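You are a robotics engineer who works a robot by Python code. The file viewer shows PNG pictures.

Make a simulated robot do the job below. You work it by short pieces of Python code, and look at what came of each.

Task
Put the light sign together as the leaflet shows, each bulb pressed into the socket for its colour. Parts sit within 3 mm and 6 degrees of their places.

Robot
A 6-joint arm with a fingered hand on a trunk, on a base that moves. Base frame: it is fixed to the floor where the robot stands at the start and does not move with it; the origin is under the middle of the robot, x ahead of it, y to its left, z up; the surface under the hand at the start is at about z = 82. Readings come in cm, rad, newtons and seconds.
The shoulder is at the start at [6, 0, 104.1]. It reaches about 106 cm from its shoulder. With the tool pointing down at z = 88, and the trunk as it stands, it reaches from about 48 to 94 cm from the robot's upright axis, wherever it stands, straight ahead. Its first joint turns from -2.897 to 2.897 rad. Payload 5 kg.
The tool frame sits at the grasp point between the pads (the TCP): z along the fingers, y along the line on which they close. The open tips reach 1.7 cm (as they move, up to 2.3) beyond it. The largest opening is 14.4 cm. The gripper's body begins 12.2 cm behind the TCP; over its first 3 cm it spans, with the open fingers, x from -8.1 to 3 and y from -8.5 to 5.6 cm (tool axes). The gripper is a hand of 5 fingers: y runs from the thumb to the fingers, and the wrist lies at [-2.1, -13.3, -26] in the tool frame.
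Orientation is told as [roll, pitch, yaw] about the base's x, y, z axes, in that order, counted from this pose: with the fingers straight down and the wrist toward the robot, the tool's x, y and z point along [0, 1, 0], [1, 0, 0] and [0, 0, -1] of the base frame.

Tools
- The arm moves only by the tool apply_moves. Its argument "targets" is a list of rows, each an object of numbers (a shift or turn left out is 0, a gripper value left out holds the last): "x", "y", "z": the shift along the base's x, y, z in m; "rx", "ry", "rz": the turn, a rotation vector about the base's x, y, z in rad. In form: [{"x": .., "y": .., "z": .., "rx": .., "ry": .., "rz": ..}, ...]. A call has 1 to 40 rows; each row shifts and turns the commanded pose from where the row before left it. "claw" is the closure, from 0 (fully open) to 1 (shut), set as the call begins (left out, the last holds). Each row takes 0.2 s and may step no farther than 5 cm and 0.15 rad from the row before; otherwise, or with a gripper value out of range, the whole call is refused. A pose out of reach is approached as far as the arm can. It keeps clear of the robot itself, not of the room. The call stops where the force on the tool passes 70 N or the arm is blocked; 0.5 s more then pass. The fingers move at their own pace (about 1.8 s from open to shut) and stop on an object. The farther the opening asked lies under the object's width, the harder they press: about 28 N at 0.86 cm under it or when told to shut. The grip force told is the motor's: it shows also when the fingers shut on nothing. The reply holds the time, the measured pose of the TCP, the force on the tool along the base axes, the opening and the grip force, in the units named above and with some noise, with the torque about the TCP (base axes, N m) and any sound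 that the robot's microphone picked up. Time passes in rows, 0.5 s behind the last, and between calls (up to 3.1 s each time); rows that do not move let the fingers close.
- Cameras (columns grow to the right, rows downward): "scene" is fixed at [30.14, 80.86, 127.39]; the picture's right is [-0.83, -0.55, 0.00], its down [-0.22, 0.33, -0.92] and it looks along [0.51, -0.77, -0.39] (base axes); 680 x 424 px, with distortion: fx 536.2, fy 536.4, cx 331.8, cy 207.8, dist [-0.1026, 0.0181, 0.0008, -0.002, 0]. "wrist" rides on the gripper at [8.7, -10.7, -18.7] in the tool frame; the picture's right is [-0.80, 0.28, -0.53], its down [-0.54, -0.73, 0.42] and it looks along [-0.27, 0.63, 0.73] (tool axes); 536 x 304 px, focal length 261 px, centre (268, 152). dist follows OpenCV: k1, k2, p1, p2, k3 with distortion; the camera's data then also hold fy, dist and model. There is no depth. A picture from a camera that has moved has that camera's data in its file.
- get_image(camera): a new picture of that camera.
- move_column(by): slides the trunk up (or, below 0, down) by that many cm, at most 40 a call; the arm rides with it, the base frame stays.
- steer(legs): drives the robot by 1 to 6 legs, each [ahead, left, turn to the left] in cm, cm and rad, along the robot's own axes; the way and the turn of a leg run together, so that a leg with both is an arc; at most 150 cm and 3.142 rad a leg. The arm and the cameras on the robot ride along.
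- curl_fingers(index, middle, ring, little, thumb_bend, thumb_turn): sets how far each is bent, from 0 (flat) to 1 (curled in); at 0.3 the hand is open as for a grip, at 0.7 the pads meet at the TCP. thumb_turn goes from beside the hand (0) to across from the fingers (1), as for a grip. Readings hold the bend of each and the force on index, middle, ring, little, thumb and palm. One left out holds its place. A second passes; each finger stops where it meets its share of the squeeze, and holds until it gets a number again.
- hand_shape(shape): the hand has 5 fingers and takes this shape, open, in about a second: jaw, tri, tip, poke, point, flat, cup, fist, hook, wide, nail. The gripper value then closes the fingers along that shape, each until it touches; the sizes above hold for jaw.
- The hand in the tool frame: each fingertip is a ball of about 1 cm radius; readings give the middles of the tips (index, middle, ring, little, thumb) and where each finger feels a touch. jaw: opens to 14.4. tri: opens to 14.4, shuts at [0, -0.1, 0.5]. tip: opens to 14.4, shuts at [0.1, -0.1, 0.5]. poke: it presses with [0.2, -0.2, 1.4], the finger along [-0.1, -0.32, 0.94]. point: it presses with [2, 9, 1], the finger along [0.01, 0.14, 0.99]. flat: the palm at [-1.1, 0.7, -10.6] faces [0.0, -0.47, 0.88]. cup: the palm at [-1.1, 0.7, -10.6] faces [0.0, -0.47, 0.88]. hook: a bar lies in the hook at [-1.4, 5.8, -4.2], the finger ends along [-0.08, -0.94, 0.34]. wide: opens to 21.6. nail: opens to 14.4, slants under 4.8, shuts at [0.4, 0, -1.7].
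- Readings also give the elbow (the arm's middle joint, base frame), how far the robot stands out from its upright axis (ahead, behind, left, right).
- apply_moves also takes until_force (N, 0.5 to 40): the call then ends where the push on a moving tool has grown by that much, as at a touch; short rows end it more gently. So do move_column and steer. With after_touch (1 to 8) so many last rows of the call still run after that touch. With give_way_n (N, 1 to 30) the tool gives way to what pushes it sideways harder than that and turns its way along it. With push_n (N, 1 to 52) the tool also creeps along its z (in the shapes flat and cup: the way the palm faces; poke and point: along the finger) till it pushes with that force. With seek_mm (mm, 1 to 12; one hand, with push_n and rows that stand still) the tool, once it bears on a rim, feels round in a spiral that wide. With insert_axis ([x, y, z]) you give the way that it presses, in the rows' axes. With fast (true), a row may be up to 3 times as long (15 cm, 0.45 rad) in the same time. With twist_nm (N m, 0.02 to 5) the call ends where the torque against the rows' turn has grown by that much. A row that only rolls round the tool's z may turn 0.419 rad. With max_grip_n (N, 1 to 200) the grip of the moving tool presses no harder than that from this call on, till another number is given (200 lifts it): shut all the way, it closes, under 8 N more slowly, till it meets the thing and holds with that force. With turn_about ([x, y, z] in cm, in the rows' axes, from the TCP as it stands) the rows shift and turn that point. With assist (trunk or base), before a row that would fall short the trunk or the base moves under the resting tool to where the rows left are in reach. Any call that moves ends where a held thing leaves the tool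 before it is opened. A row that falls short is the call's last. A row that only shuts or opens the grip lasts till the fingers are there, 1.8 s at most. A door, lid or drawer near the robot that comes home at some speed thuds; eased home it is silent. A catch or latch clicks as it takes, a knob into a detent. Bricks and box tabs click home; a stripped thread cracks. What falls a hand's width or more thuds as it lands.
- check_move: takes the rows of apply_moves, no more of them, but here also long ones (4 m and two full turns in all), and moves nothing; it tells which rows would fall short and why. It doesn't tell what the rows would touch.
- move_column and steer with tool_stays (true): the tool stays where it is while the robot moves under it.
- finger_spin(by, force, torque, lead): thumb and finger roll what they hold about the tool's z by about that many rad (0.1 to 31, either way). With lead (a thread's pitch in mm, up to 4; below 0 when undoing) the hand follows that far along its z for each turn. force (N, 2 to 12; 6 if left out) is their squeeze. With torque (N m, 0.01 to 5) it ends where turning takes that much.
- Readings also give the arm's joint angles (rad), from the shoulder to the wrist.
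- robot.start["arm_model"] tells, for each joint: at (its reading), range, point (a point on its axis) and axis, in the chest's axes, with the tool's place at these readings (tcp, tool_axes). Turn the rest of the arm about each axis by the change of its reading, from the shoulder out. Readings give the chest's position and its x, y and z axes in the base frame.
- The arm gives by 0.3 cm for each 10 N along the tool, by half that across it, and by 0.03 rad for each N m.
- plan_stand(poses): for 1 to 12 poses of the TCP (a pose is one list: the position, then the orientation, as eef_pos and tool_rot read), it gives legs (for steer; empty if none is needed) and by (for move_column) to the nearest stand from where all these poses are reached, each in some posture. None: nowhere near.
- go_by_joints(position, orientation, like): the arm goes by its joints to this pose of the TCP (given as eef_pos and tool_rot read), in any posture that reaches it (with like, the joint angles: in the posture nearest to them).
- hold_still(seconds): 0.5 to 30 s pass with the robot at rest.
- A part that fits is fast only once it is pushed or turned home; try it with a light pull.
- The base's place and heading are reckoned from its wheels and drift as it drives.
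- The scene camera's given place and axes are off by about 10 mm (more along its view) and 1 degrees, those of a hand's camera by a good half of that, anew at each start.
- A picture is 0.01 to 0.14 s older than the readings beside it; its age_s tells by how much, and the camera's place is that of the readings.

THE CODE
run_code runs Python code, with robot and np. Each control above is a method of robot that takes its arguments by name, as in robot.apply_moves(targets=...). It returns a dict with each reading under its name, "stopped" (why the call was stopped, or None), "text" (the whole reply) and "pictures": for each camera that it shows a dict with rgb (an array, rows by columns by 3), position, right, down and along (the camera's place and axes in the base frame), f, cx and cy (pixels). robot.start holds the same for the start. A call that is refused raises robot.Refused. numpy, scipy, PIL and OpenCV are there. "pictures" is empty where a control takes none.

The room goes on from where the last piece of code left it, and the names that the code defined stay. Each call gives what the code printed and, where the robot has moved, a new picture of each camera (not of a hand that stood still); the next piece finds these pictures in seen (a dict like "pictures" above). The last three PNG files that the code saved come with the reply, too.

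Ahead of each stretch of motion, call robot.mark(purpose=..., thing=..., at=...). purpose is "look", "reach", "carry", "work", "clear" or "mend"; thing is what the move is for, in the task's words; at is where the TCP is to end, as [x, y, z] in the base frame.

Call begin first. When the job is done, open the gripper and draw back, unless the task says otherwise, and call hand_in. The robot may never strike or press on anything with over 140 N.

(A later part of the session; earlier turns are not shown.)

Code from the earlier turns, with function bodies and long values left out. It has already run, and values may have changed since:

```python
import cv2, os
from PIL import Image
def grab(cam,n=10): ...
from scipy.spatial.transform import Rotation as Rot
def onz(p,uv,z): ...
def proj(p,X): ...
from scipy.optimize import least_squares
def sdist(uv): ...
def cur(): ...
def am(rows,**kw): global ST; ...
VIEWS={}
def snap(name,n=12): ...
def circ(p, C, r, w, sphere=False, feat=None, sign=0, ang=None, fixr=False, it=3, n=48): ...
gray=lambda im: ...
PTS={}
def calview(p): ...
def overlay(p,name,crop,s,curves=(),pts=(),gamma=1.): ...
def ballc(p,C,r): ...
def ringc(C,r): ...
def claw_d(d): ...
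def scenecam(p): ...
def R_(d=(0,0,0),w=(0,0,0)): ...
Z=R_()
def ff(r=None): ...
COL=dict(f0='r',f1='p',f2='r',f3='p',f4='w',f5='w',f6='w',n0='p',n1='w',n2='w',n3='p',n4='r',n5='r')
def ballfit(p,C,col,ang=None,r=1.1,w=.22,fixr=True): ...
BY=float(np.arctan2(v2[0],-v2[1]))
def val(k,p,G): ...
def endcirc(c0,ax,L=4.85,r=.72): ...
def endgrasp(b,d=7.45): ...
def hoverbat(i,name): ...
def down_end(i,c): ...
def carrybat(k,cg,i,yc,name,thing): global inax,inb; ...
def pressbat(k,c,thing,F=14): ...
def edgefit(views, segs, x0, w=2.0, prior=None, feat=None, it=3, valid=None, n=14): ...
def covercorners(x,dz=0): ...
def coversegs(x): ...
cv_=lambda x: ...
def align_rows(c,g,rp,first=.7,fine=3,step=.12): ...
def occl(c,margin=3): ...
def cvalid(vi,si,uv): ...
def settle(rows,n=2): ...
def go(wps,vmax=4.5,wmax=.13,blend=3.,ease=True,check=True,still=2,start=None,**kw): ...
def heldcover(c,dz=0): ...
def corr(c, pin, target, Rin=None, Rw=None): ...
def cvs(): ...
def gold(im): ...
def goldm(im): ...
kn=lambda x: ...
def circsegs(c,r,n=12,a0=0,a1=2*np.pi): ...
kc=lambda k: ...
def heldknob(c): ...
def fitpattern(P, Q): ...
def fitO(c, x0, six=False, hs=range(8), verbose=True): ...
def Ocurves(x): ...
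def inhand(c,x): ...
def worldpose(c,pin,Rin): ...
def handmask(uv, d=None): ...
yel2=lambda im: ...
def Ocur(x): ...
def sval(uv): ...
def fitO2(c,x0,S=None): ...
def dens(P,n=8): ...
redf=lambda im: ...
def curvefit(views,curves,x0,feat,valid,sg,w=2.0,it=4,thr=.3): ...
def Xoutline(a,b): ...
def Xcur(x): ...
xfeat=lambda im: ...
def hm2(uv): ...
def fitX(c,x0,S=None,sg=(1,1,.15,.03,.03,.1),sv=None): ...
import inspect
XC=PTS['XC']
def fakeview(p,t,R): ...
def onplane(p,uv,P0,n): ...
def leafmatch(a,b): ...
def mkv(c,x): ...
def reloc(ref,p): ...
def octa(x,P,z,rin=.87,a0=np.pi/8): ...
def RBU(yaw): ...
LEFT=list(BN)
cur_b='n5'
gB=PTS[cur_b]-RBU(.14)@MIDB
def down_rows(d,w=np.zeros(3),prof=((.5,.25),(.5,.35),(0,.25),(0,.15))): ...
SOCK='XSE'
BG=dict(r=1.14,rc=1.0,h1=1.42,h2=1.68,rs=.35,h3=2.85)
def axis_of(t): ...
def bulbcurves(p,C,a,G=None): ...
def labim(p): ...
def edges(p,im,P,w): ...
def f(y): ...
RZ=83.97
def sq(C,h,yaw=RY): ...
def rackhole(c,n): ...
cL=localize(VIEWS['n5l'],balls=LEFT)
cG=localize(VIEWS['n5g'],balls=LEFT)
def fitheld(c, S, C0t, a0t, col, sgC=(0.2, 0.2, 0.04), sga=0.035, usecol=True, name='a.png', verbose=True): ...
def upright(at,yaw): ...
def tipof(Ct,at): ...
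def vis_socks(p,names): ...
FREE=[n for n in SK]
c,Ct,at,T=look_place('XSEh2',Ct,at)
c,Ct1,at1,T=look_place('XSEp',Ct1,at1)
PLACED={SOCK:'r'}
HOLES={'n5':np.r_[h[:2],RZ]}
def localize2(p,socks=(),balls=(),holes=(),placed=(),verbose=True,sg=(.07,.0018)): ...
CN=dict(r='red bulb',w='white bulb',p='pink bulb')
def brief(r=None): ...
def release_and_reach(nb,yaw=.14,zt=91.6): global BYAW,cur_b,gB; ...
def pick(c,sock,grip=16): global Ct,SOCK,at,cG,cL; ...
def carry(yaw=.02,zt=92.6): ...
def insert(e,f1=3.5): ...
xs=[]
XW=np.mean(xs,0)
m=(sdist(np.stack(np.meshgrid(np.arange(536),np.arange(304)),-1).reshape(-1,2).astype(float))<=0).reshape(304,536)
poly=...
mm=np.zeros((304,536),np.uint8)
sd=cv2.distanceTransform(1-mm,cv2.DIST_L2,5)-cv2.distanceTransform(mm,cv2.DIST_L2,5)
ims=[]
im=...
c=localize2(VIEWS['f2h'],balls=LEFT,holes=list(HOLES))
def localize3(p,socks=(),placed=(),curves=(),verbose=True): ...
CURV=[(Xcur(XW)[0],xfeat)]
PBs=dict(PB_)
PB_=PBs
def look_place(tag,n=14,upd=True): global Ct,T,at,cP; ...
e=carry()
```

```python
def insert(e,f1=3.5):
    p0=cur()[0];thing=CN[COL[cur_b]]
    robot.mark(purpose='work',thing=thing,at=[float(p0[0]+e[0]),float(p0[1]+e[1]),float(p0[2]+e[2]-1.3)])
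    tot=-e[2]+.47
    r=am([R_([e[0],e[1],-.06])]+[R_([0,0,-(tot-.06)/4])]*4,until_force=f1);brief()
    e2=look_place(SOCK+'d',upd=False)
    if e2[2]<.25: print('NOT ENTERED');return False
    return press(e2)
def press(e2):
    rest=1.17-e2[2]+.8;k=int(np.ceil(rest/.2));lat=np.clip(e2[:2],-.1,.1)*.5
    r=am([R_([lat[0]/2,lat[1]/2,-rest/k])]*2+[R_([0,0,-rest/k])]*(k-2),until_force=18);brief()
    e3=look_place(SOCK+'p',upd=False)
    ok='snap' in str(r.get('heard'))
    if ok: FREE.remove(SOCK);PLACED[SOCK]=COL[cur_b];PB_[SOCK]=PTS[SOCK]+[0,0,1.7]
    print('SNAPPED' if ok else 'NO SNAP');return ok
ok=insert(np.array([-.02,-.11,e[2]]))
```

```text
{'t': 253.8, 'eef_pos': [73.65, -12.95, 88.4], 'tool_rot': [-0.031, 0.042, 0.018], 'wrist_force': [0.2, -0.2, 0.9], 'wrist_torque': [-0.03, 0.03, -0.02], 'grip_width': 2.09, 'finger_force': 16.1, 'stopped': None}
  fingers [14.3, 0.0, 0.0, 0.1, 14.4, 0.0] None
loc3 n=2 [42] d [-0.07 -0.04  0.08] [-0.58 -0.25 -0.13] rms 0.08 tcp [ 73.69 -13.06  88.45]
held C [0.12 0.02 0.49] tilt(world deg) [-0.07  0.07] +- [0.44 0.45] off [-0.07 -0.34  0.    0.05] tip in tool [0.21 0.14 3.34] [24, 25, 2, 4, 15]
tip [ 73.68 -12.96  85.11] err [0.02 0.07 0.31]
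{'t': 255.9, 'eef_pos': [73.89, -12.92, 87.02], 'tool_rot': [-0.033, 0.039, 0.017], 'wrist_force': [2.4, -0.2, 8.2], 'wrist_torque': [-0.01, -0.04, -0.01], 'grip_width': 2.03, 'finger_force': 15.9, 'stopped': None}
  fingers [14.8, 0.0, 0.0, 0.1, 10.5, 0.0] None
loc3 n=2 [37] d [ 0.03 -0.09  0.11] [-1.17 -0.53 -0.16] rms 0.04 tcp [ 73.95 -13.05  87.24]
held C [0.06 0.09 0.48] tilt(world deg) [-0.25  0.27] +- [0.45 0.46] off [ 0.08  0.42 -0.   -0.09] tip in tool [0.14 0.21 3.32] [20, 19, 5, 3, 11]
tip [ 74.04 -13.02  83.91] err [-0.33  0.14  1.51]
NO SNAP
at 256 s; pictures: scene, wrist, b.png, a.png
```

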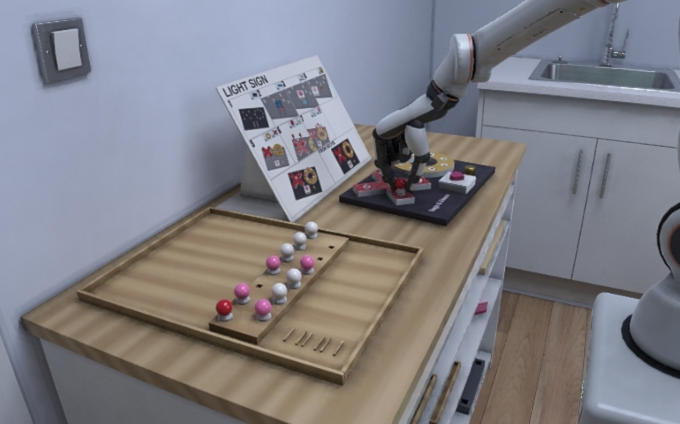

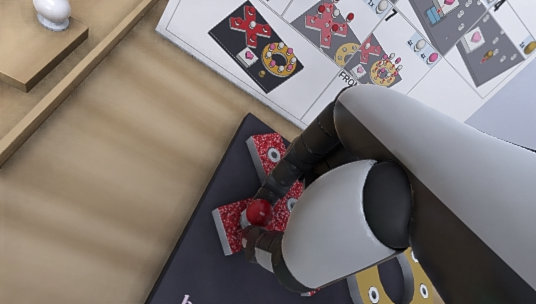

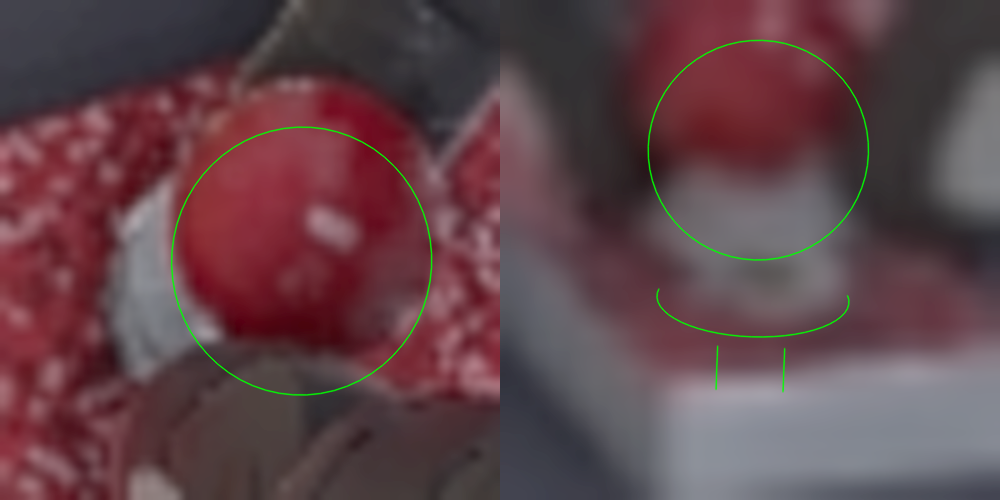

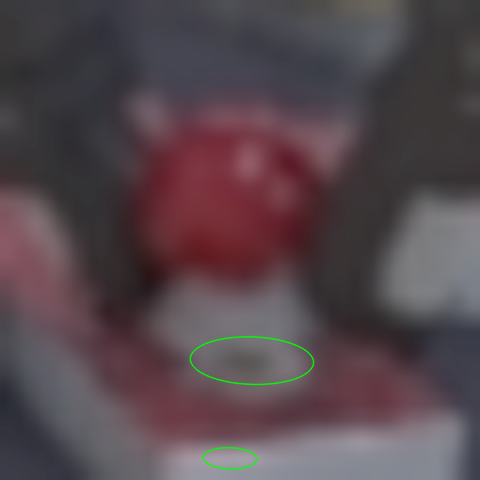

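```python
S=grab('scene',20)
a0=cP['Rt'].T@axis_of([.08,0])
C1,a1=fitheld(cP,S,np.array([.12,.1,-.15]),a0,'r',sgC=(.3,.3,.3),sga=.08,usecol=False,name='b.png')
C1,a1=fitheld(cP,S,C1,a1,'r',sgC=(.3,.3,.3),sga=.08,usecol=False,name='b.png')
Cw=cP['tcp']+cP['Rt']@C1;print(Cw,Cw-PTS[SOCK]);ff()
```

```text
held C [ 0.09 -0.05 -0.19] tilt(world deg) [ 5.61 -0.17] +- [2.38 3.8 ] off [-1.05 -0.5   0.   -0.08] tip in tool [ 0.2  -0.22  2.65] [11, 23, 4, 5, 16]
held C [ 0.44 -0.04 -0.45] tilt(world deg) [7.2  0.69] +- [2.37 3.77] off [-0.37 -0.02  0.    0.14] tip in tool [ 0.51 -0.29  2.39] [17, 24, 3, 3, 16]
[ 73.92 -12.6   87.67] [0.22 0.28 2.25]
{'bend': [0.68, 1.0, 1.0, 1.0, 0.64, 1.0], 'finger forces': [14.8, 0.0, 0.0, 0.1, 10.5, 0.0], 'fingertips': [[0.18, 1.38, 0.42], [-1.15, -0.36, -8.36], [-3.41, -0.57, -9.31], [-5.21, -0.81, -10.0], [0.01, -1.92, 0.33]], 'touch': [[0.29, 0.93, 0.38], None, None, None, [0.07, -1.1, 0.14]]}
EXTRA ['touch: [[0.29, 0.93, 0.38], -, -, -, [0.07, -1.1, 0.14]]']
at 256 s; pictures: b.png
```

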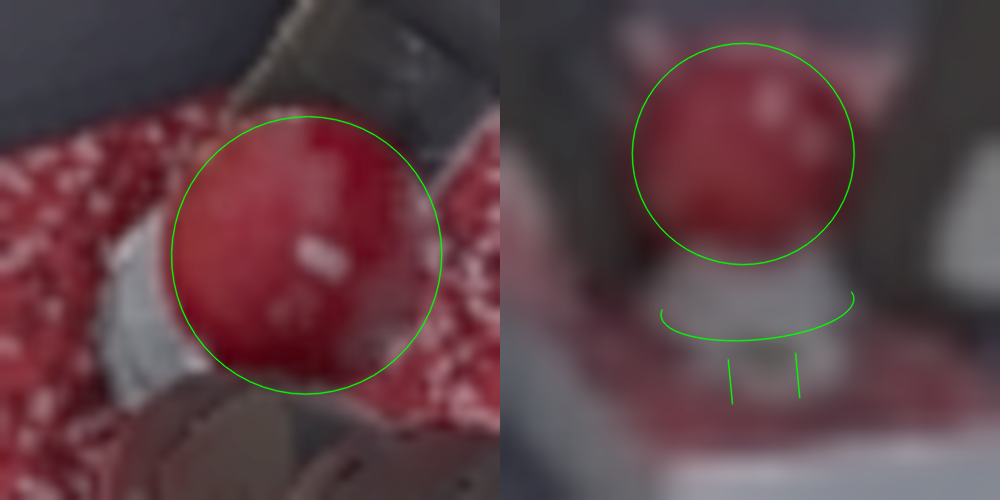

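```python
robot.mark(purpose='mend',thing='red bulb',at=[73.7,-12.9,88.6])
r=am([R_([-.12,-.13,.12])]*2);brief()
Rg=RBU(.02);w=Rot.from_matrix(Rg@cP['Rt'].T).as_rotvec()
gT=PTS[SOCK]+[0,0,2.25]-Rg@np.array([.04,.02,.95]);d=gT-(cP['tcp']+[-.24,-.26,.05]);print(d,w)
r=am([Z]+[R_(d/3,w/3)]*3+[Z],claw=claw_d(5.6));brief()
p=snap('XSWr',16); cP=c=localize3(p,socks=[n for n in FREE if n!=SOCK],curves=CURV);S=grab('scene',20)
C0=c['Rt'].T@(PTS[SOCK]+[0,0,2.25]-c['tcp'])
C1,a1=fitheld(c,S,C0,c['Rt'].T@[0,0,1.],'r',sgC=(.3,.3,.2),sga=.08,usecol=False,name='b.png')
Cw=c['tcp']+c['Rt']@C1;print(Cw,Cw-PTS[SOCK],gT-c['tcp'])
```

```text
{'t': 256.6, 'eef_pos': [73.82, -13.13, 87.25], 'tool_rot': [-0.031, 0.037, 0.018], 'wrist_force': [6.5, 1.4, 3.4], 'wrist_torque': [0.01, -0.14, -0.04], 'grip_width': 1.97, 'finger_force': 16.0, 'stopped': None}
  fingers [17.6, 0.0, 0.0, 0.0, 9.9, 0.0] None
[-0.06  0.39  1.33] [ 0.04 -0.08  0.  ]
{'t': 259.6, 'eef_pos': [73.68, -12.7, 88.07], 'tool_rot': [0.003, -0.036, 0.024], 'wrist_force': [-0.2, -0.1, -0.5], 'wrist_torque': [0.01, -0.02, -0.05], 'grip_width': 3.51, 'finger_force': 0.1, 'stopped': None}
  fingers [0.1, 0.1, 0.0, 0.0, 0.0, 0.0] None
loc3 n=2 [37] d [ 0.02 -0.07  0.11] [-0.67 -0.29 -0.51] rms 0.04 tcp [ 73.61 -12.83  88.31]
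held C [0.   0.04 0.46] tilt(world deg) [-1.35  0.46] +- [2.19 3.82] off [-0.8   0.26  0.   -0.03] tip in tool [-0.03  0.    3.31] [18, 25, 5, 4, 14]
[ 73.66 -12.82  87.85] [-0.04  0.06  2.43] [ 0.04 -0.1   0.31]
at 260 s; pictures: scene, wrist, b.png
```

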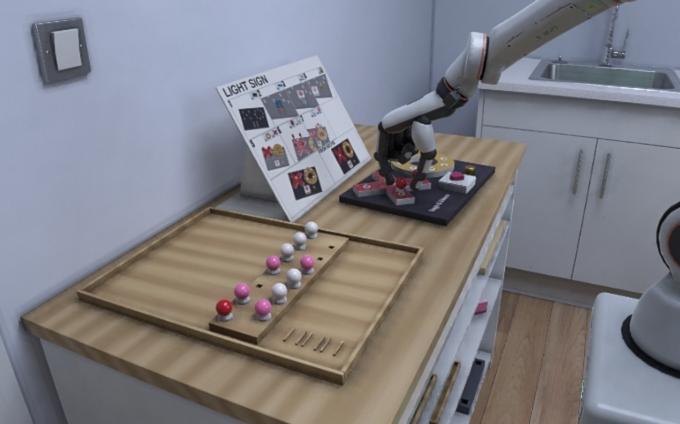

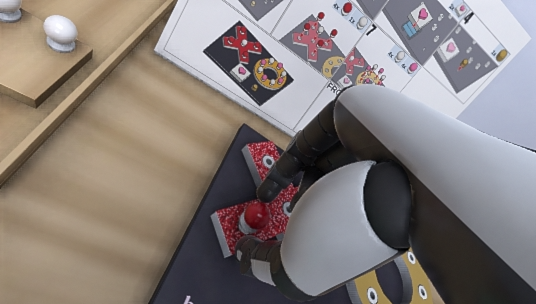

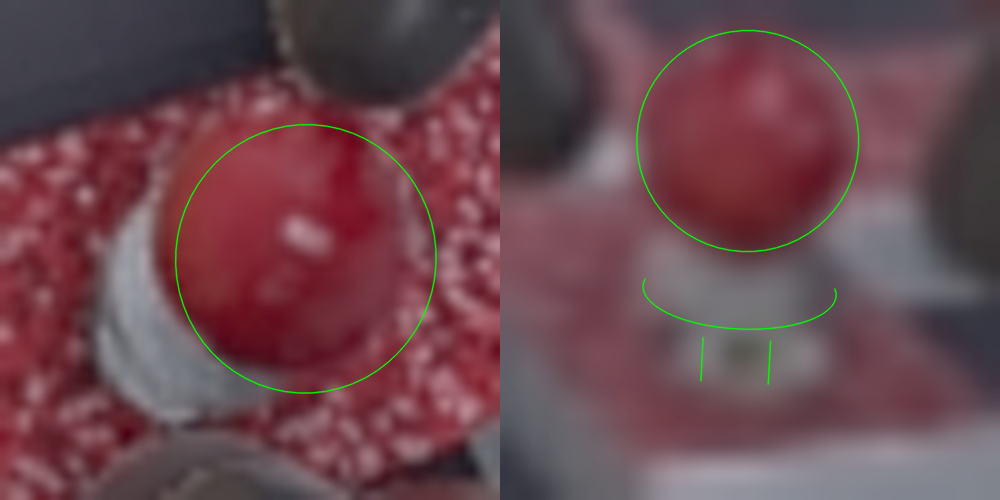

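```python
u=np.round(proj(c,Cw)).astype(int);uw=np.array([u[0]-30,u[1]-25])+(np.array([284,233])+.5)/10-.5
sc=scenecam(S)
for z in (87.5,87.7,87.9):
    P=onz(c,uw[None],z);print(P-PTS[SOCK],proj(sc,P))
print(proj(sc,Cw)+[-.8,.26],proj(sc,PTS[SOCK]))
P=onz(c,uw[None],87.7)
cv=bulbcurves(c,P,axis_of((P-PTS[SOCK])[:2]/2.6));cs=bulbcurves(sc,P,axis_of((P-PTS[SOCK])[:2]/2.6),dict(BG,rc=1.,h2=1.68))
A=overlay(c,None,(u[0]-30,u[1]-25,u[0]+20,u[1]+25),11,curves=[cv['sph'],cv['col'],ringc(PTS[SOCK],.8)],gamma=.7)
v=np.round(proj(sc,P)).astype(int)
B=overlay(sc,None,(v[0]-12,v[1]-7,v[0]+13,v[1]+18),22,curves=[cs['sph'],cs['col'],ringc(PTS[SOCK],.8)],gamma=.7)
A0=overlay(c,None,(u[0]-30,u[1]-25,u[0]+20,u[1]+25),11,gamma=.7);B0=overlay(sc,None,(v[0]-12,v[1]-7,v[0]+13,v[1]+18),22,gamma=.7)
Image.fromarray(np.vstack([np.hstack([A,B]),np.hstack([A0,B0])])).save('a.png')
```

```text
[0.25 0.18 2.08] [400.09 183.8 ]
[0.13 0.27 2.28] [400.45 183.14]
[0.02 0.35 2.48] [400.81 182.47]
[400.88 182.55] [401.24 193.03]
at 260 s; pictures: a.png
```

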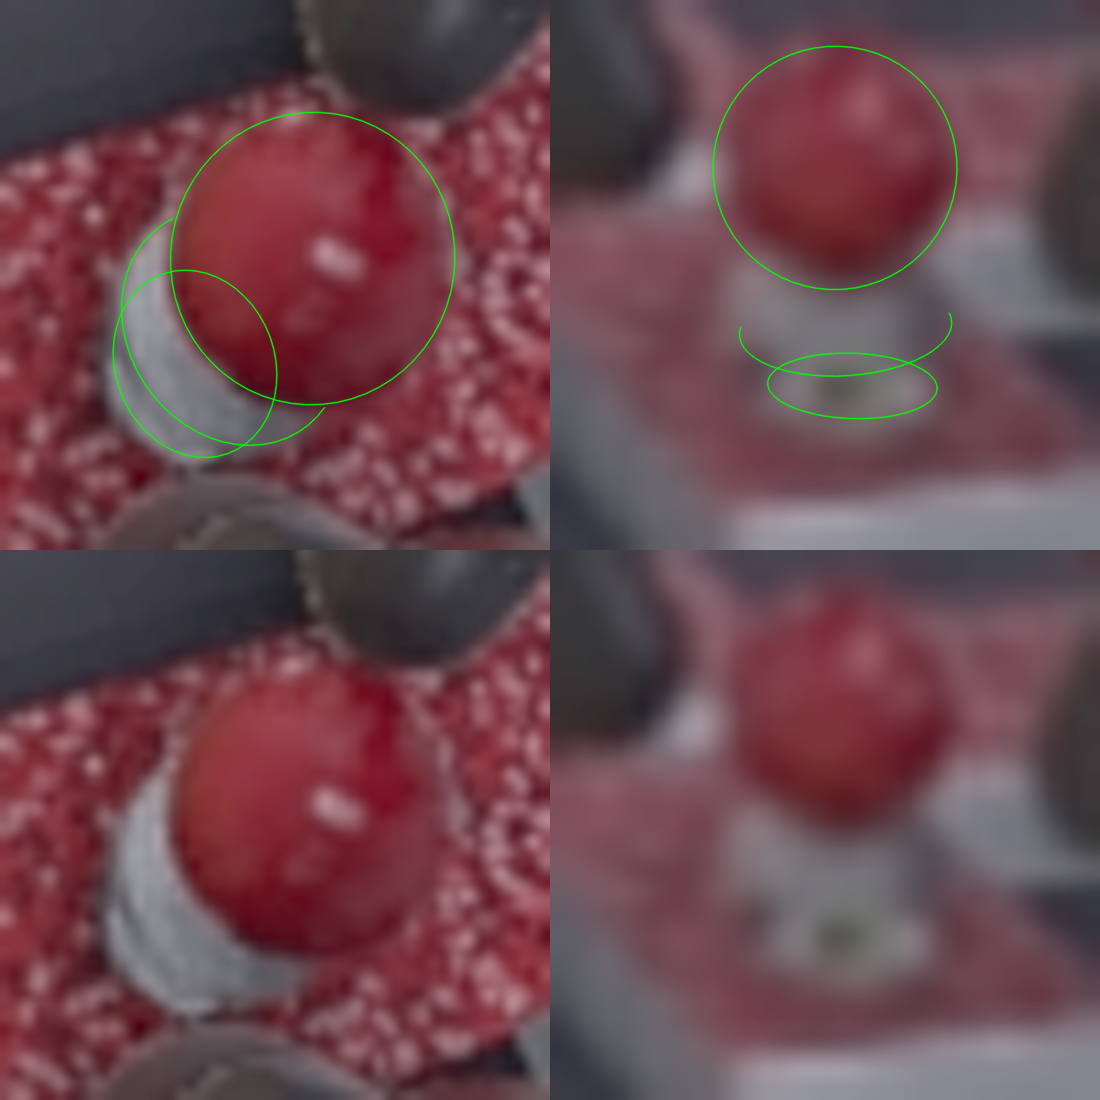

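```python
r=am([R_([.04,.12,.24])]*2)
r=am([Z]*5,claw=1.0,max_grip_n=18);ff()
p=snap('XSWg',16); cP=c=localize3(p,socks=[n for n in FREE if n!=SOCK],curves=CURV);S=grab('scene',20)
def show_pair(c,S,P,a=None,name='a.png'):
    sc=scenecam(S);a=np.array([0,0,1.]) if a is None else a
    cv=bulbcurves(c,P,a);cs=bulbcurves(sc,P,a,dict(BG,rc=1.,h2=1.68));u=np.round(proj(c,P)).astype(int);v=np.round(proj(sc,P)).astype(int)
    A=overlay(c,None,(u[0]-30,u[1]-25,u[0]+20,u[1]+25),11,curves=[cv['sph'],cv['col'],ringc(PTS[SOCK],.8)],gamma=.7)
    B=overlay(sc,None,(v[0]-12,v[1]-7,v[0]+13,v[1]+18),22,curves=[cs['sph'],cs['col'],ringc(PTS[SOCK],.8)],gamma=.7)
    Image.fromarray(np.hstack([A,B])).save(name)
P=c['tcp']+c['Rt']@[.05,.02,.93];print(P-PTS[SOCK]);show_pair(c,S,P)
```

```text
{'t': 260.4, 'eef_pos': [73.77, -12.56, 88.6], 'tool_rot': [0.005, -0.036, 0.022], 'wrist_force': [0.3, 0.3, 0.7], 'wrist_torque': [0.02, 0.01, 0.01], 'grip_width': 3.51, 'finger_force': 0.1, 'stopped': None}
{'t': 262.7, 'eef_pos': [73.78, -12.6, 88.59], 'tool_rot': [0.003, -0.036, 0.022], 'wrist_force': [0.9, -1.1, 0.3], 'wrist_torque': [0.0, -0.02, -0.01], 'grip_width': 1.79, 'finger_force': 17.7, 'stopped': None}
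{'bend': [0.66, 1.0, 1.0, 1.0, 0.64, 1.0], 'finger forces': [16.1, 0.1, 0.1, 0.0, 15.5, 0.0], 'fingertips': [[0.22, 1.75, 0.64], [-1.21, -0.47, -8.32], [-3.62, -0.71, -9.12], [-5.19, -0.75, -10.09], [0.13, -1.92, 0.43]], 'touch': [[-0.04, 0.88, 0.8], None, None, None, [0.24, -1.3, 0.59]]}
EXTRA ['mean force: [0.22, -0.42, 0.24]', 'touch: [[-0.04, 0.88, 0.8], -, -, -, [0.24, -1.3, 0.59]]']
loc3 n=1 [38] d [ 0.02 -0.05  0.08] [-0.57 -0.54 -0.64] rms 0.01 tcp [ 73.76 -12.67  88.76]
[0.11 0.26 2.41]
at 263 s; pictures: scene, wrist, a.png
```

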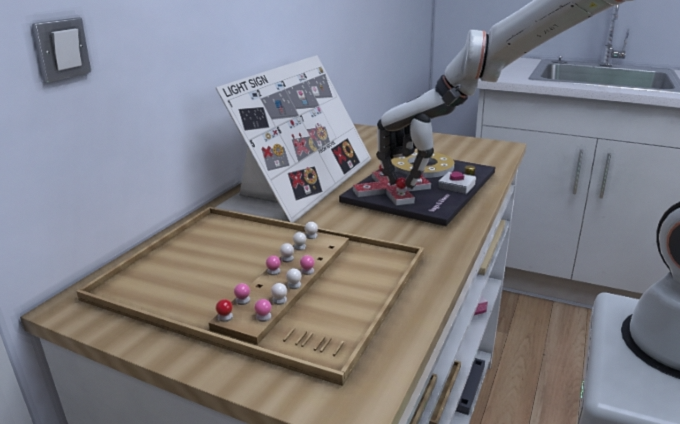

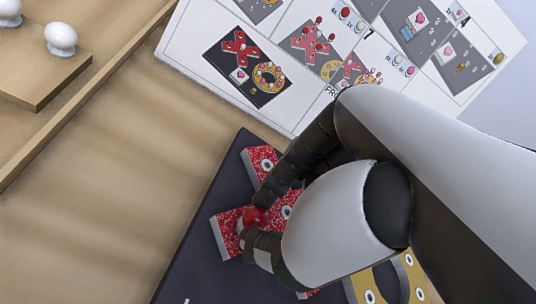

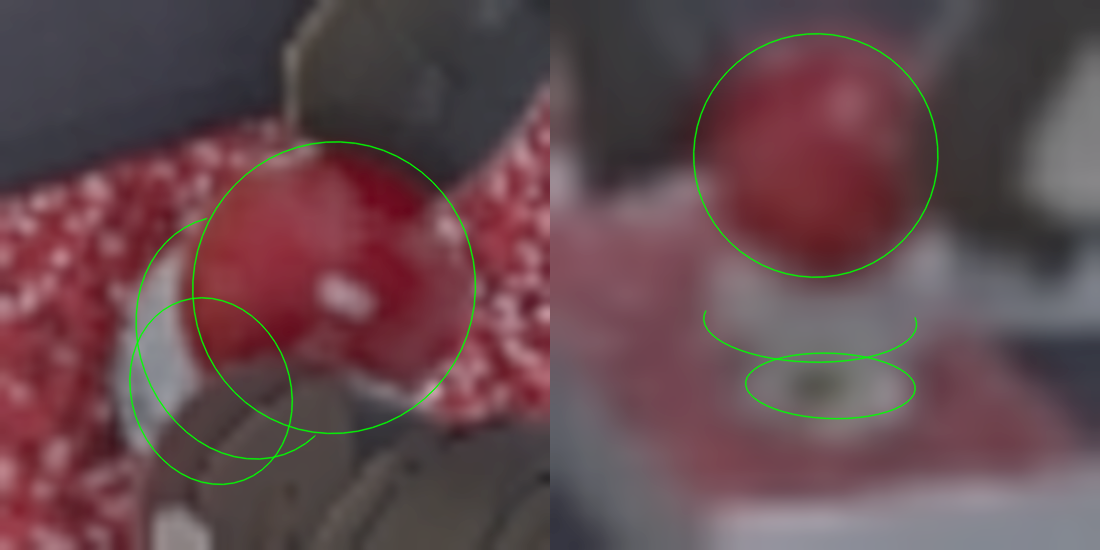

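```python
robot.mark(purpose='work',thing='red bulb',at=[73.7,-12.9,87.9])
r=am([R_([-.02,-.13,0]),R_([-.02,-.13,0]),Z]+[R_([0,0,-.15])]*3,until_force=10);ff()
p=snap('XSWg2',16); cP=c=localize3(p,socks=[n for n in FREE if n!=SOCK],curves=CURV);S=grab('scene',20)
P=c['tcp']+c['Rt']@[.1,-.03,.97];print(P-PTS[SOCK]);show_pair(c,S,P)
```

```text
{'t': 264.2, 'eef_pos': [73.64, -12.83, 88.44], 'tool_rot': [0.005, -0.041, 0.024], 'wrist_force': [3.4, 1.7, 4.4], 'wrist_torque': [0.04, -0.09, 0.01], 'grip_width': 1.79, 'finger_force': 18.1, 'stopped': None}
{'bend': [0.65, 1.0, 1.0, 1.0, 0.64, 1.0], 'finger forces': [19.3, 0.0, 0.0, 0.0, 15.5, 0.0], 'fingertips': [[0.22, 1.75, 0.64], [-1.22, -0.3, -8.29], [-3.53, -0.63, -9.31], [-5.19, -0.72, -10.02], [0.13, -1.92, 0.43]], 'touch': [[0.07, 1.08, 0.61], None, None, None, [0.13, -1.17, 0.57]]}
EXTRA ['touch: [[0.07, 1.08, 0.61], -, -, -, [0.13, -1.17, 0.57]]']
loc3 n=2 [38] d [ 0.02 -0.01  0.11] [-1.22 -0.71  0.25] rms 0.03 tcp [ 73.66 -12.86  88.59]
[-0.03  0.13  2.2 ]
at 264 s; pictures: scene, wrist, a.png
```

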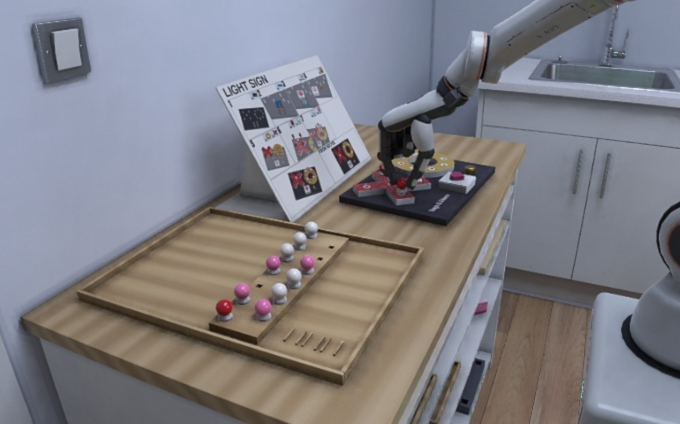

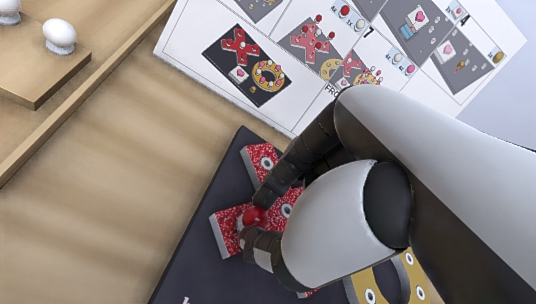

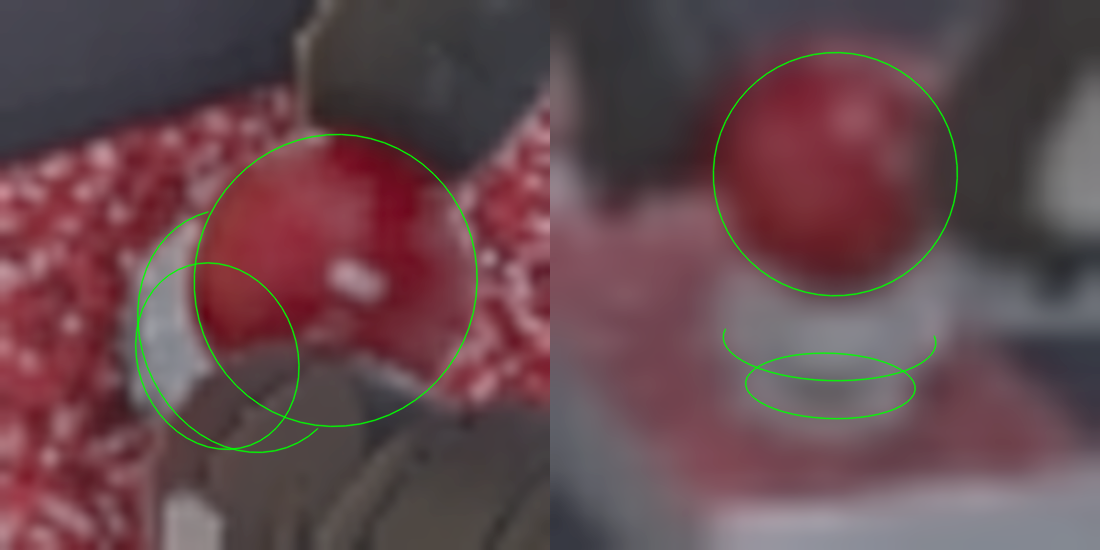

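```python
r=am([R_([.035,0,-.1],[.015,-.008,0])]*2+[R_([0,0,-.15])]*6,until_force=16);ff()
p=snap('XSWg3',16); cP=c=localize3(p,socks=[n for n in FREE if n!=SOCK],curves=CURV);S=grab('scene',20)
P=PTS[SOCK]+[0,0,1.7];print(c['Rt'].T@(P-c['tcp']));show_pair(c,S,P)
```

```text
{'t': 266.1, 'eef_pos': [73.7, -13.0, 87.95], 'tool_rot': [0.031, -0.058, 0.021], 'wrist_force': [0.0, -1.6, 13.5], 'wrist_torque': [0.03, 0.05, -0.01], 'grip_width': 1.8, 'finger_force': 17.5, 'stopped': None}
{'bend': [0.66, 1.0, 1.0, 1.0, 0.64, 1.0], 'finger forces': [19.6, 0.1, 0.0, 0.1, 20.3, 0.0], 'fingertips': [[0.22, 1.75, 0.64], [-1.22, -0.3, -8.29], [-3.53, -0.63, -9.31], [-5.19, -0.72, -10.02], [0.23, -2.02, 0.41]], 'touch': [[-0.03, 1.08, 0.62], None, None, None, [0.32, -1.18, 0.59]], 'heard': 'snap'}
EXTRA ['touch: [[-0.03, 1.08, 0.62], -, -, -, [0.32, -1.18, 0.59]]', 'heard: snap']
loc3 n=2 [37] d [-0.   -0.03  0.05] [-1.29 -0.53  0.06] rms 0.03 tcp [ 73.72 -13.    87.97]
[ 0.09 -0.06  0.85]
at 266 s; pictures: scene, wrist, a.png
```

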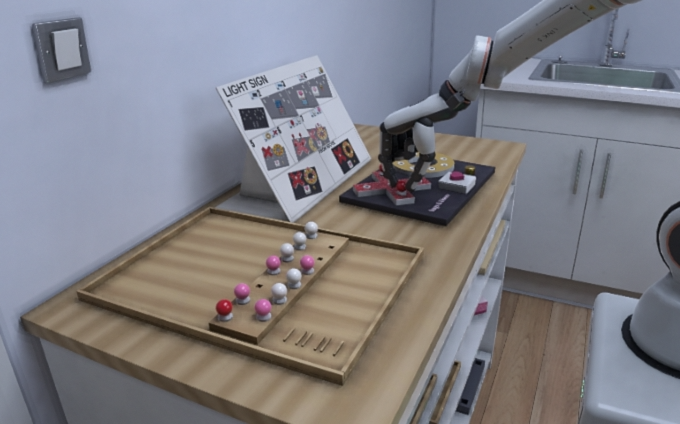

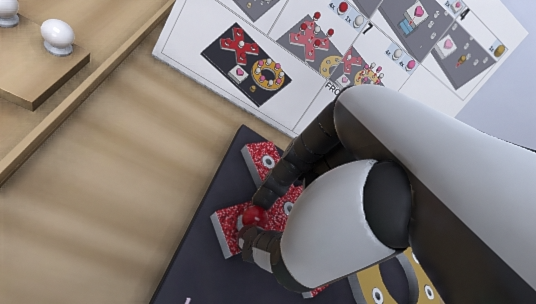

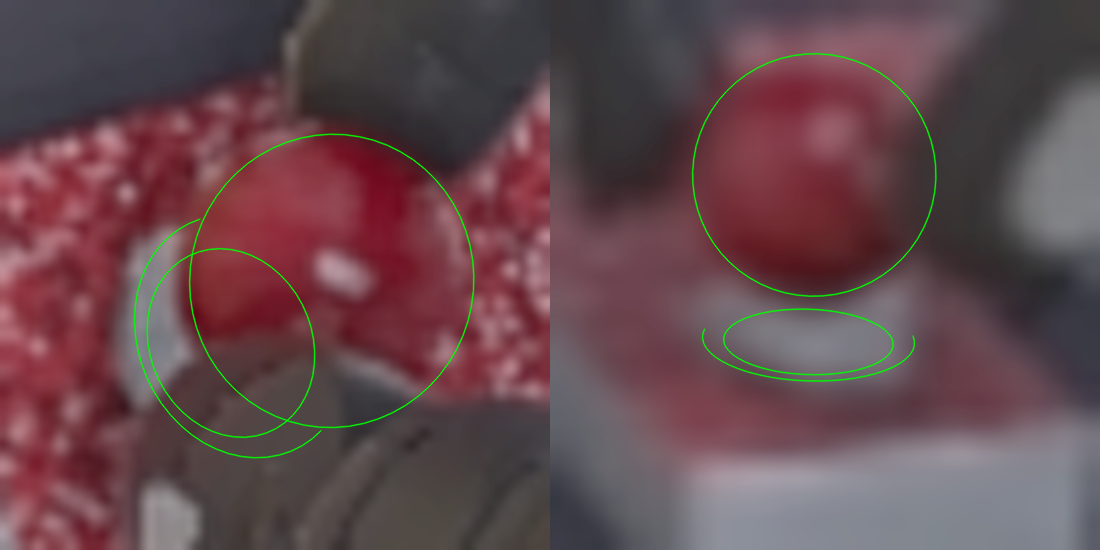

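```python
FREE.remove(SOCK);PLACED[SOCK]='r';PB_[SOCK]=PTS[SOCK]+[0,0,1.7]
MIDB=np.array([0.06,0.0,0.73])
def localize2(p,socks=(),balls=(),holes=(),placed=(),verbose=True,sg=(.07,.0018),target=None):
    c=calview(p); X=[];U=[];W=[]
    for n in vis_socks(p,socks):
        C,r,e=circ(c,PTS[n],.4,.22,feat=gray,sign=1)
        if abs(r-.4)<.06 and e<.03: X.append(PTS[n]);U.append(proj(c,C));W.append(.15)
    for n,P,col in [(n,PTS[n],COL[n]) for n in balls]+[(n,PB_[n],PLACED[n]) for n in placed if n in PB_]:
        uv=proj(c,P)
        if n!=target and (not(17<uv[0]<519 and 17<uv[1]<287) or sdist(uv)[0]<12): continue
        C,r,e=ballfit(c,P,col,r=1.14,fixr=False)
        if n==target: print('  target fit r %.2f e %.3f'%(r,e))
        if abs(r-1.14)<.08 and e<.035: X.append(P);U.append(proj(c,C));W.append(.2)
    for n in holes:
        uv=proj(c,HOLES[n])
        if not(10<uv[0]<526 and 10<uv[1]<294) or sdist(uv)[0]<8 or np.linalg.norm(uv-[252,222])<28: continue
        if any(np.linalg.norm(uv-proj(c,PTS[m]))<24 for m in LEFT): continue
        try: hh,e=rackhole(c,n)
        except Exception: continue
        if abs(hh[2]-.45)<.06 and e<.25: X.append(HOLES[n]);U.append(proj(c,np.r_[hh[:2],RZ]));W.append(.22)
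    if len(X)==0:
        if verbose: print('no features')
        c['nf']=0;return c
    X=np.array(X);U=np.array(U);W=np.array(W)[:,None]
    s=least_squares(lambda x:np.r_[x[:3]/sg[0],x[3:]/sg[1],((np.atleast_2d(proj(mkv(c,x),X))-U)/W).ravel()],np.zeros(6),x_scale=[.06]*3+[.002]*3,loss='soft_l1',f_scale=2)
    q=mkv(c,s.x);q['nf']=len(X)
    if verbose: print('loc n=%d'%len(X),'d',s.x[:3],s.x[3:]*1000,'rms %.2f'%np.sqrt(np.mean((np.atleast_2d(proj(q,X))-U)**2)),'tcp',q['tcp'])
    return q
def release_and_reach(nb,yaw=.14,zt=91.6):
    global cur_b,gB,BYAW
    p0,R0=cur();thing=CN[PLACED[SOCK]]
    robot.mark(purpose='clear',thing=thing,at=[float(p0[0]),float(p0[1]),float(p0[2]+2.4)])
    am([R_([0,0,.3]),R_([0,0,.2]),R_([0,0,.8]),R_([0,0,1.4])],claw=claw_d(5.7))
    cur_b=nb;BYAW=yaw;gB=PTS[nb]-RBU(yaw)@MIDB
    robot.mark(purpose='reach',thing=CN[COL[nb]],at=[float(v) for v in gB])
    p1=cur()[0];u=(gB-p1)*[1,1,0];u/=np.linalg.norm(u)
    go([(np.r_[(p1+2.*u)[:2],zt],None),(np.r_[(gB-4*u)[:2],zt-.4],RBU(yaw)),(gB+[0,0,2.5],RBU(yaw))],blend=3.5);brief()
    p=snap(nb+'h');c=localize2(p,balls=LEFT,holes=list(HOLES),target=nb);print('to go',gB-c['tcp']);return c
c=release_and_reach('f0')
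S=grab('scene',20);sc=scenecam(S)
overlay(sc,'b.png',(340,130,460,220),8,curves=[bulbcurves(sc,PB_[n],np.array([0,0,1.]))['sph'] for n in PB_]);
overlay(c,'a.png',(190,160,310,280),6,curves=[ballc(c,PTS[n],1.15) for n in LEFT],gamma=.7);
```

```text
{'t': 267.3, 'eef_pos': [73.67, -12.9, 89.78], 'tool_rot': [0.032, -0.054, 0.02], 'wrist_force': [0.5, 0.4, -0.2], 'wrist_torque': [0.01, 0.0, 0.0], 'grip_width': 3.66, 'finger_force': 0.0, 'stopped': None}
{'t': 271.4, 'eef_pos': [76.88, 37.2, 89.18], 'tool_rot': [0.001, -0.039, 0.143], 'wrist_force': [0.4, 0.0, 0.2], 'wrist_torque': [-0.05, 0.0, -0.01], 'grip_width': 3.49, 'finger_force': 0.1, 'stopped': None}
  fingers [0.0, 0.0, 0.1, 0.0, 0.0, 0.0] None
  target fit r 1.13 e 0.009
loc n=1 d [-0.05 -0.07 -0.01] [-0.15  0.11  0.  ] rms 0.04 tcp [76.76 37.09 89.18]
to go [-0.03 -0.06 -2.81]
at 271 s; pictures: scene, wrist, b.png, a.png
```

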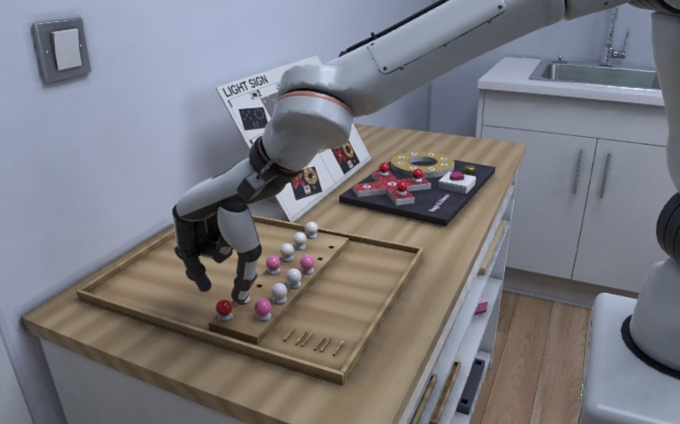

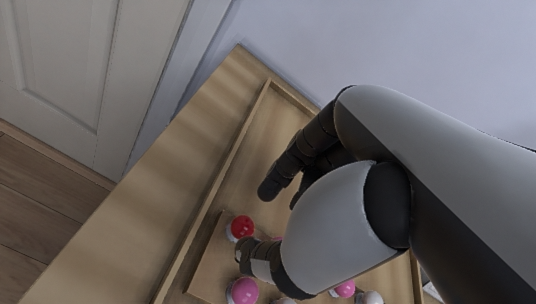

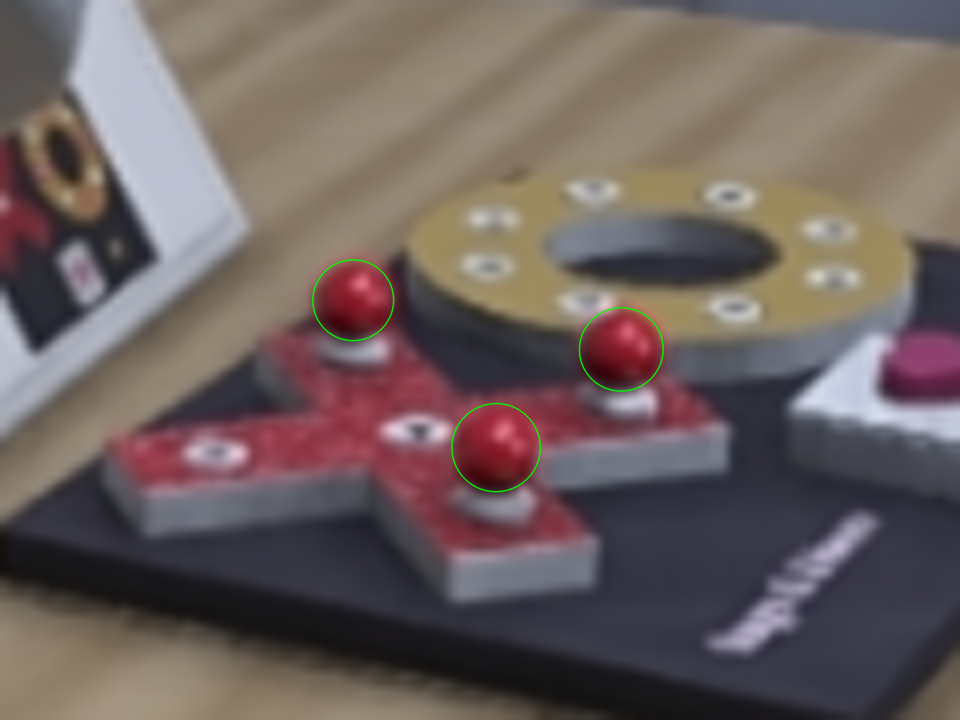

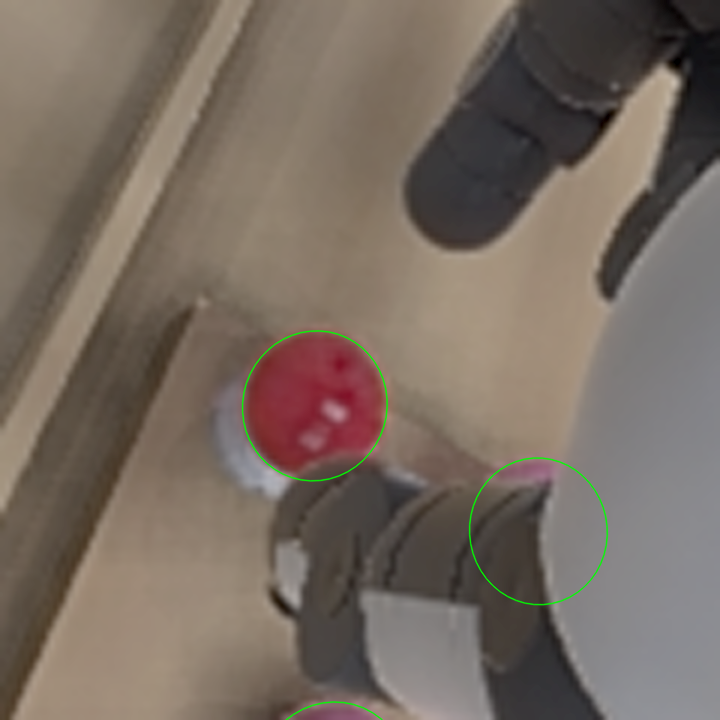

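```python
def pick(c,sock,grip=17):
    global SOCK,cG,cL,Ct,at
    others=[n for n in LEFT if n!=cur_b]
    d=gB-c['tcp'];assert np.linalg.norm(d[:2])<.7
    d=np.r_[d[:2]*.8,-2.5+(d[2]+2.5)*.45]
    r=am(down_rows(d)+[Z],until_force=4);assert not r['stopped']
    p=snap(cur_b+'d');c=localize2(p,balls=LEFT,holes=list(HOLES),target=cur_b);d=gB-c['tcp'];print('trim',d)
    assert np.linalg.norm(d)<.45
    r=am([R_(d*.85)]+[Z]*4,claw=1.0,max_grip_n=grip);brief()
    p=snap(cur_b+'g');cG=localize2(p,balls=others,holes=list(HOLES));C0=cG['Rt'].T@(PTS[cur_b]-cG['tcp']);print('bulb in tool',C0)
    if cG['nf']<2: C0=(C0+c['Rt'].T@(PTS[cur_b]-c['tcp']-d*.85))/2;print('  ->',C0)
    assert min(r['finger forces'][0],r['finger forces'][4])>4 and 1.4<r['grip_width']<2.4
    SOCK=sock
    robot.mark(purpose='carry',thing=CN[COL[cur_b]],at=[float(PTS[SOCK][0]),float(PTS[SOCK][1]),87.9])
    r=am([R_([0,0,.5]),R_([0,0,1.]),R_([0,0,1.4]),R_([0,-.2,1.5]),R_([0,-.6,1.2])]);brief()
    LEFT.remove(cur_b)
    p=snap(cur_b+'l',20);cL=localize2(p,balls=LEFT,holes=list(HOLES))
    HOLES[cur_b]=np.r_[PTS[cur_b][:2],RZ]
    if cL['nf']>=3:
        try:
            hh,e=rackhole(cL,cur_b);print('hole',hh,'%.2f'%e,PTS[cur_b])
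            if abs(hh[2]-.45)<.05 and e<.2: HOLES[cur_b]=np.r_[hh[:2],RZ]
        except Exception as ex: print(ex)
    print('stem at grip',C0+cG['Rt'].T@(HOLES[cur_b]-[0,0,1.17]-PTS[cur_b]))
    S=grab('scene',20);VIEWS[cur_b+'lS']=S
    Ct,at=fitheld(cL,S,C0,cG['Rt'].T@[0,0,1.],COL[cur_b],sgC=(.15,.15,.04),sga=.025)
pick(c,'XNW')
```

```text
{'t': 272.9, 'eef_pos': [76.57, 37.04, 86.36], 'tool_rot': [0.001, -0.037, 0.141], 'wrist_force': [-0.6, 0.9, -0.6], 'wrist_torque': [-0.05, -0.03, 0.01], 'grip_width': 3.49, 'finger_force': 0.2, 'stopped': None}
  target fit r 1.13 e 0.017
loc n=1 d [-0.02 -0.03 -0.  ] [-0.01  0.01 -0.  ] rms 0.02 tcp [76.61 37.   86.38]
trim [ 0.12  0.03 -0.02]
{'t': 274.3, 'eef_pos': [76.76, 36.91, 86.26], 'tool_rot': [-0.001, -0.038, 0.143], 'wrist_force': [0.2, -0.2, 1.2], 'wrist_torque': [0.01, -0.02, 0.02], 'grip_width': 1.83, 'finger_force': 16.7, 'stopped': None}
  fingers [14.9, 0.0, 0.0, 0.0, 15.3, 0.0] None
no features
bulb in tool [ 0.17 -0.01  0.69]
  -> [0.12 0.   0.71]
{'t': 275.7, 'eef_pos': [77.04, 36.23, 91.89], 'tool_rot': [0.0, -0.038, 0.143], 'wrist_force': [0.1, 0.2, -0.3], 'wrist_torque': [-0.02, 0.02, 0.0], 'grip_width': 1.83, 'finger_force': 17.0, 'stopped': None}
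  fingers [14.8, 0.1, 0.0, 0.0, 15.0, 0.0] None
no features
stem at grip [ 0.12 -0.1   3.54]
held C [0.08 0.12 0.73] tilt(world deg) [-0.25  0.55] +- [1.04 0.92] off [ 0.37  0.26 -0.01 -0.2 ] tip in tool [0.05 0.02 3.58] [28, 14, 23, 5, 5, 11]
at 276 s; pictures: scene, wrist, a.png
```

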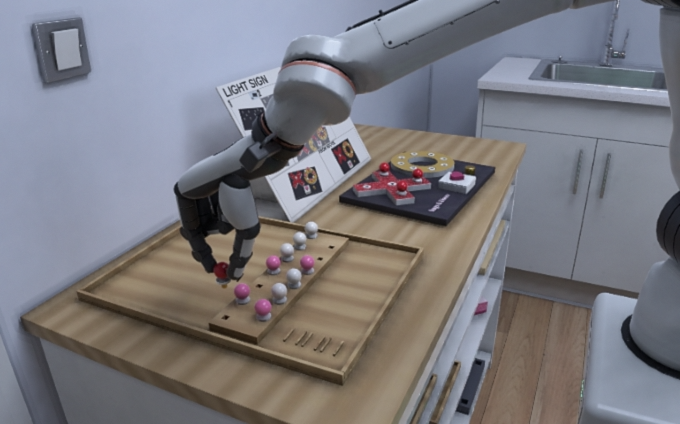

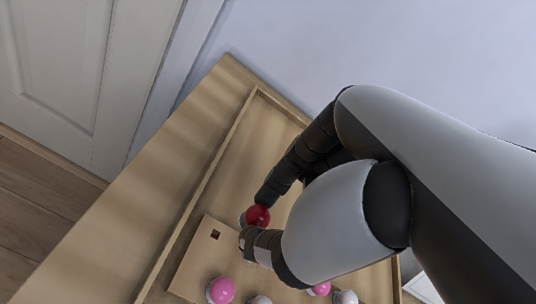

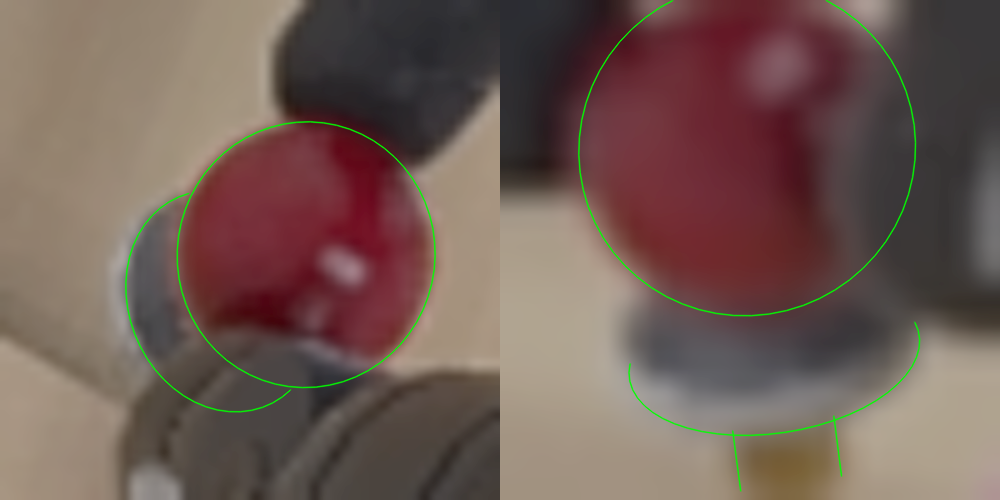

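```python
def look_place(tag,n=14,upd=True):
    global Ct,at,cP,T,SP
    p=snap(tag,n); cP=c=localize3(p,socks=[n for n in FREE if n!=SOCK],placed=[n for n in PLACED if PLACED[n]!='r'],curves=CURV)
    SP=S=grab('scene',16)
    C1,a1=fitheld(c,S,Ct,at,'r',sgC=(.05,.05,.03),sga=.008,usecol=False,name='b.png')
    Cu=Ct+(C1-Ct)*[.4,.4,0]
    if upd: Ct=Cu
    T=c['tcp']+c['Rt']@tipof(Cu,at);print('tip',T,'err',PTS[SOCK]-T)
    sc=scenecam(S);u=np.round(proj(sc,PTS[SOCK])).astype(int)
    overlay(sc,'a.png',(u[0]-15,u[1]-22,u[0]+15,u[1]+8),16,curves=[ringc(PTS[SOCK],.8),ringc(T,.35)],gamma=.7)
    return PTS[SOCK]-T
def carry(yaw=.02,zt=92.8):
    Rp=upright(at,yaw);gH=PTS[SOCK]+[0,0,.8]-Rp@tipof(Ct,at)
    p1=cur()[0];u=(gH-p1)*[1,1,0];u/=np.linalg.norm(u)
    go([(np.r_[(p1+6*u)[:2],zt],None),(np.r_[(gH-1.2*u)[:2],zt],Rp),(gH,Rp)],blend=2.2);brief()
    e=look_place(SOCK+'h');assert np.linalg.norm(e[:2])<.7
    dz=e[2]+.3
    am([R_([e[0]*.45,e[1]*.45,dz/2])]*2+[Z]*2);brief()
    return look_place(SOCK+'h2',upd=False)
e=carry()
```

```text
{'t': 279.2, 'eef_pos': [81.57, -12.96, 89.77], 'tool_rot': [0.015, -0.039, 0.019], 'wrist_force': [-0.1, 0.6, 0.9], 'wrist_torque': [0.0, 0.02, 0.01], 'grip_width': 1.82, 'finger_force': 17.0, 'stopped': None}
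  fingers [15.2, 0.1, 0.0, 0.0, 15.5, 0.0] None
loc3 n=2 [35] d [ 0.02 -0.03  0.08] [-0.74 -0.11 -0.78] rms 0.05 tcp [ 81.55 -12.97  89.9 ]
held C [0.07 0.18 0.71] tilt(world deg) [ 0.01 -0.12] +- [0.44 0.45] off [ 0.25 -0.05  0.   -0.31] tip in tool [0.04 0.07 3.55] [26, 24, 5, 5, 12]
tip [ 81.72 -12.88  86.32] err [ 0.16  0.19 -0.91]
{'t': 280.9, 'eef_pos': [81.83, -12.57, 89.12], 'tool_rot': [0.012, -0.038, 0.02], 'wrist_force': [0.4, -0.6, 0.0], 'wrist_torque': [-0.01, 0.0, 0.01], 'grip_width': 1.82, 'finger_force': 16.9, 'stopped': None}
  fingers [15.2, 0.0, 0.0, 0.0, 15.3, 0.0] None
loc3 n=2 [28] d [-0.07 -0.07  0.06] [-0.5   0.12 -0.83] rms 0.04 tcp [ 81.75 -12.65  89.23]
held C [0.03 0.13 0.71] tilt(world deg) [-0.01 -0.06] +- [0.44 0.45] off [0.22 0.25 0.   0.25] tip in tool [0.   0.02 3.56] [25, 25, 5, 5, 15]
tip [ 81.92 -12.58  85.66] err [-0.04 -0.11 -0.25]
at 281 s; pictures: scene, wrist, b.png, a.png
```

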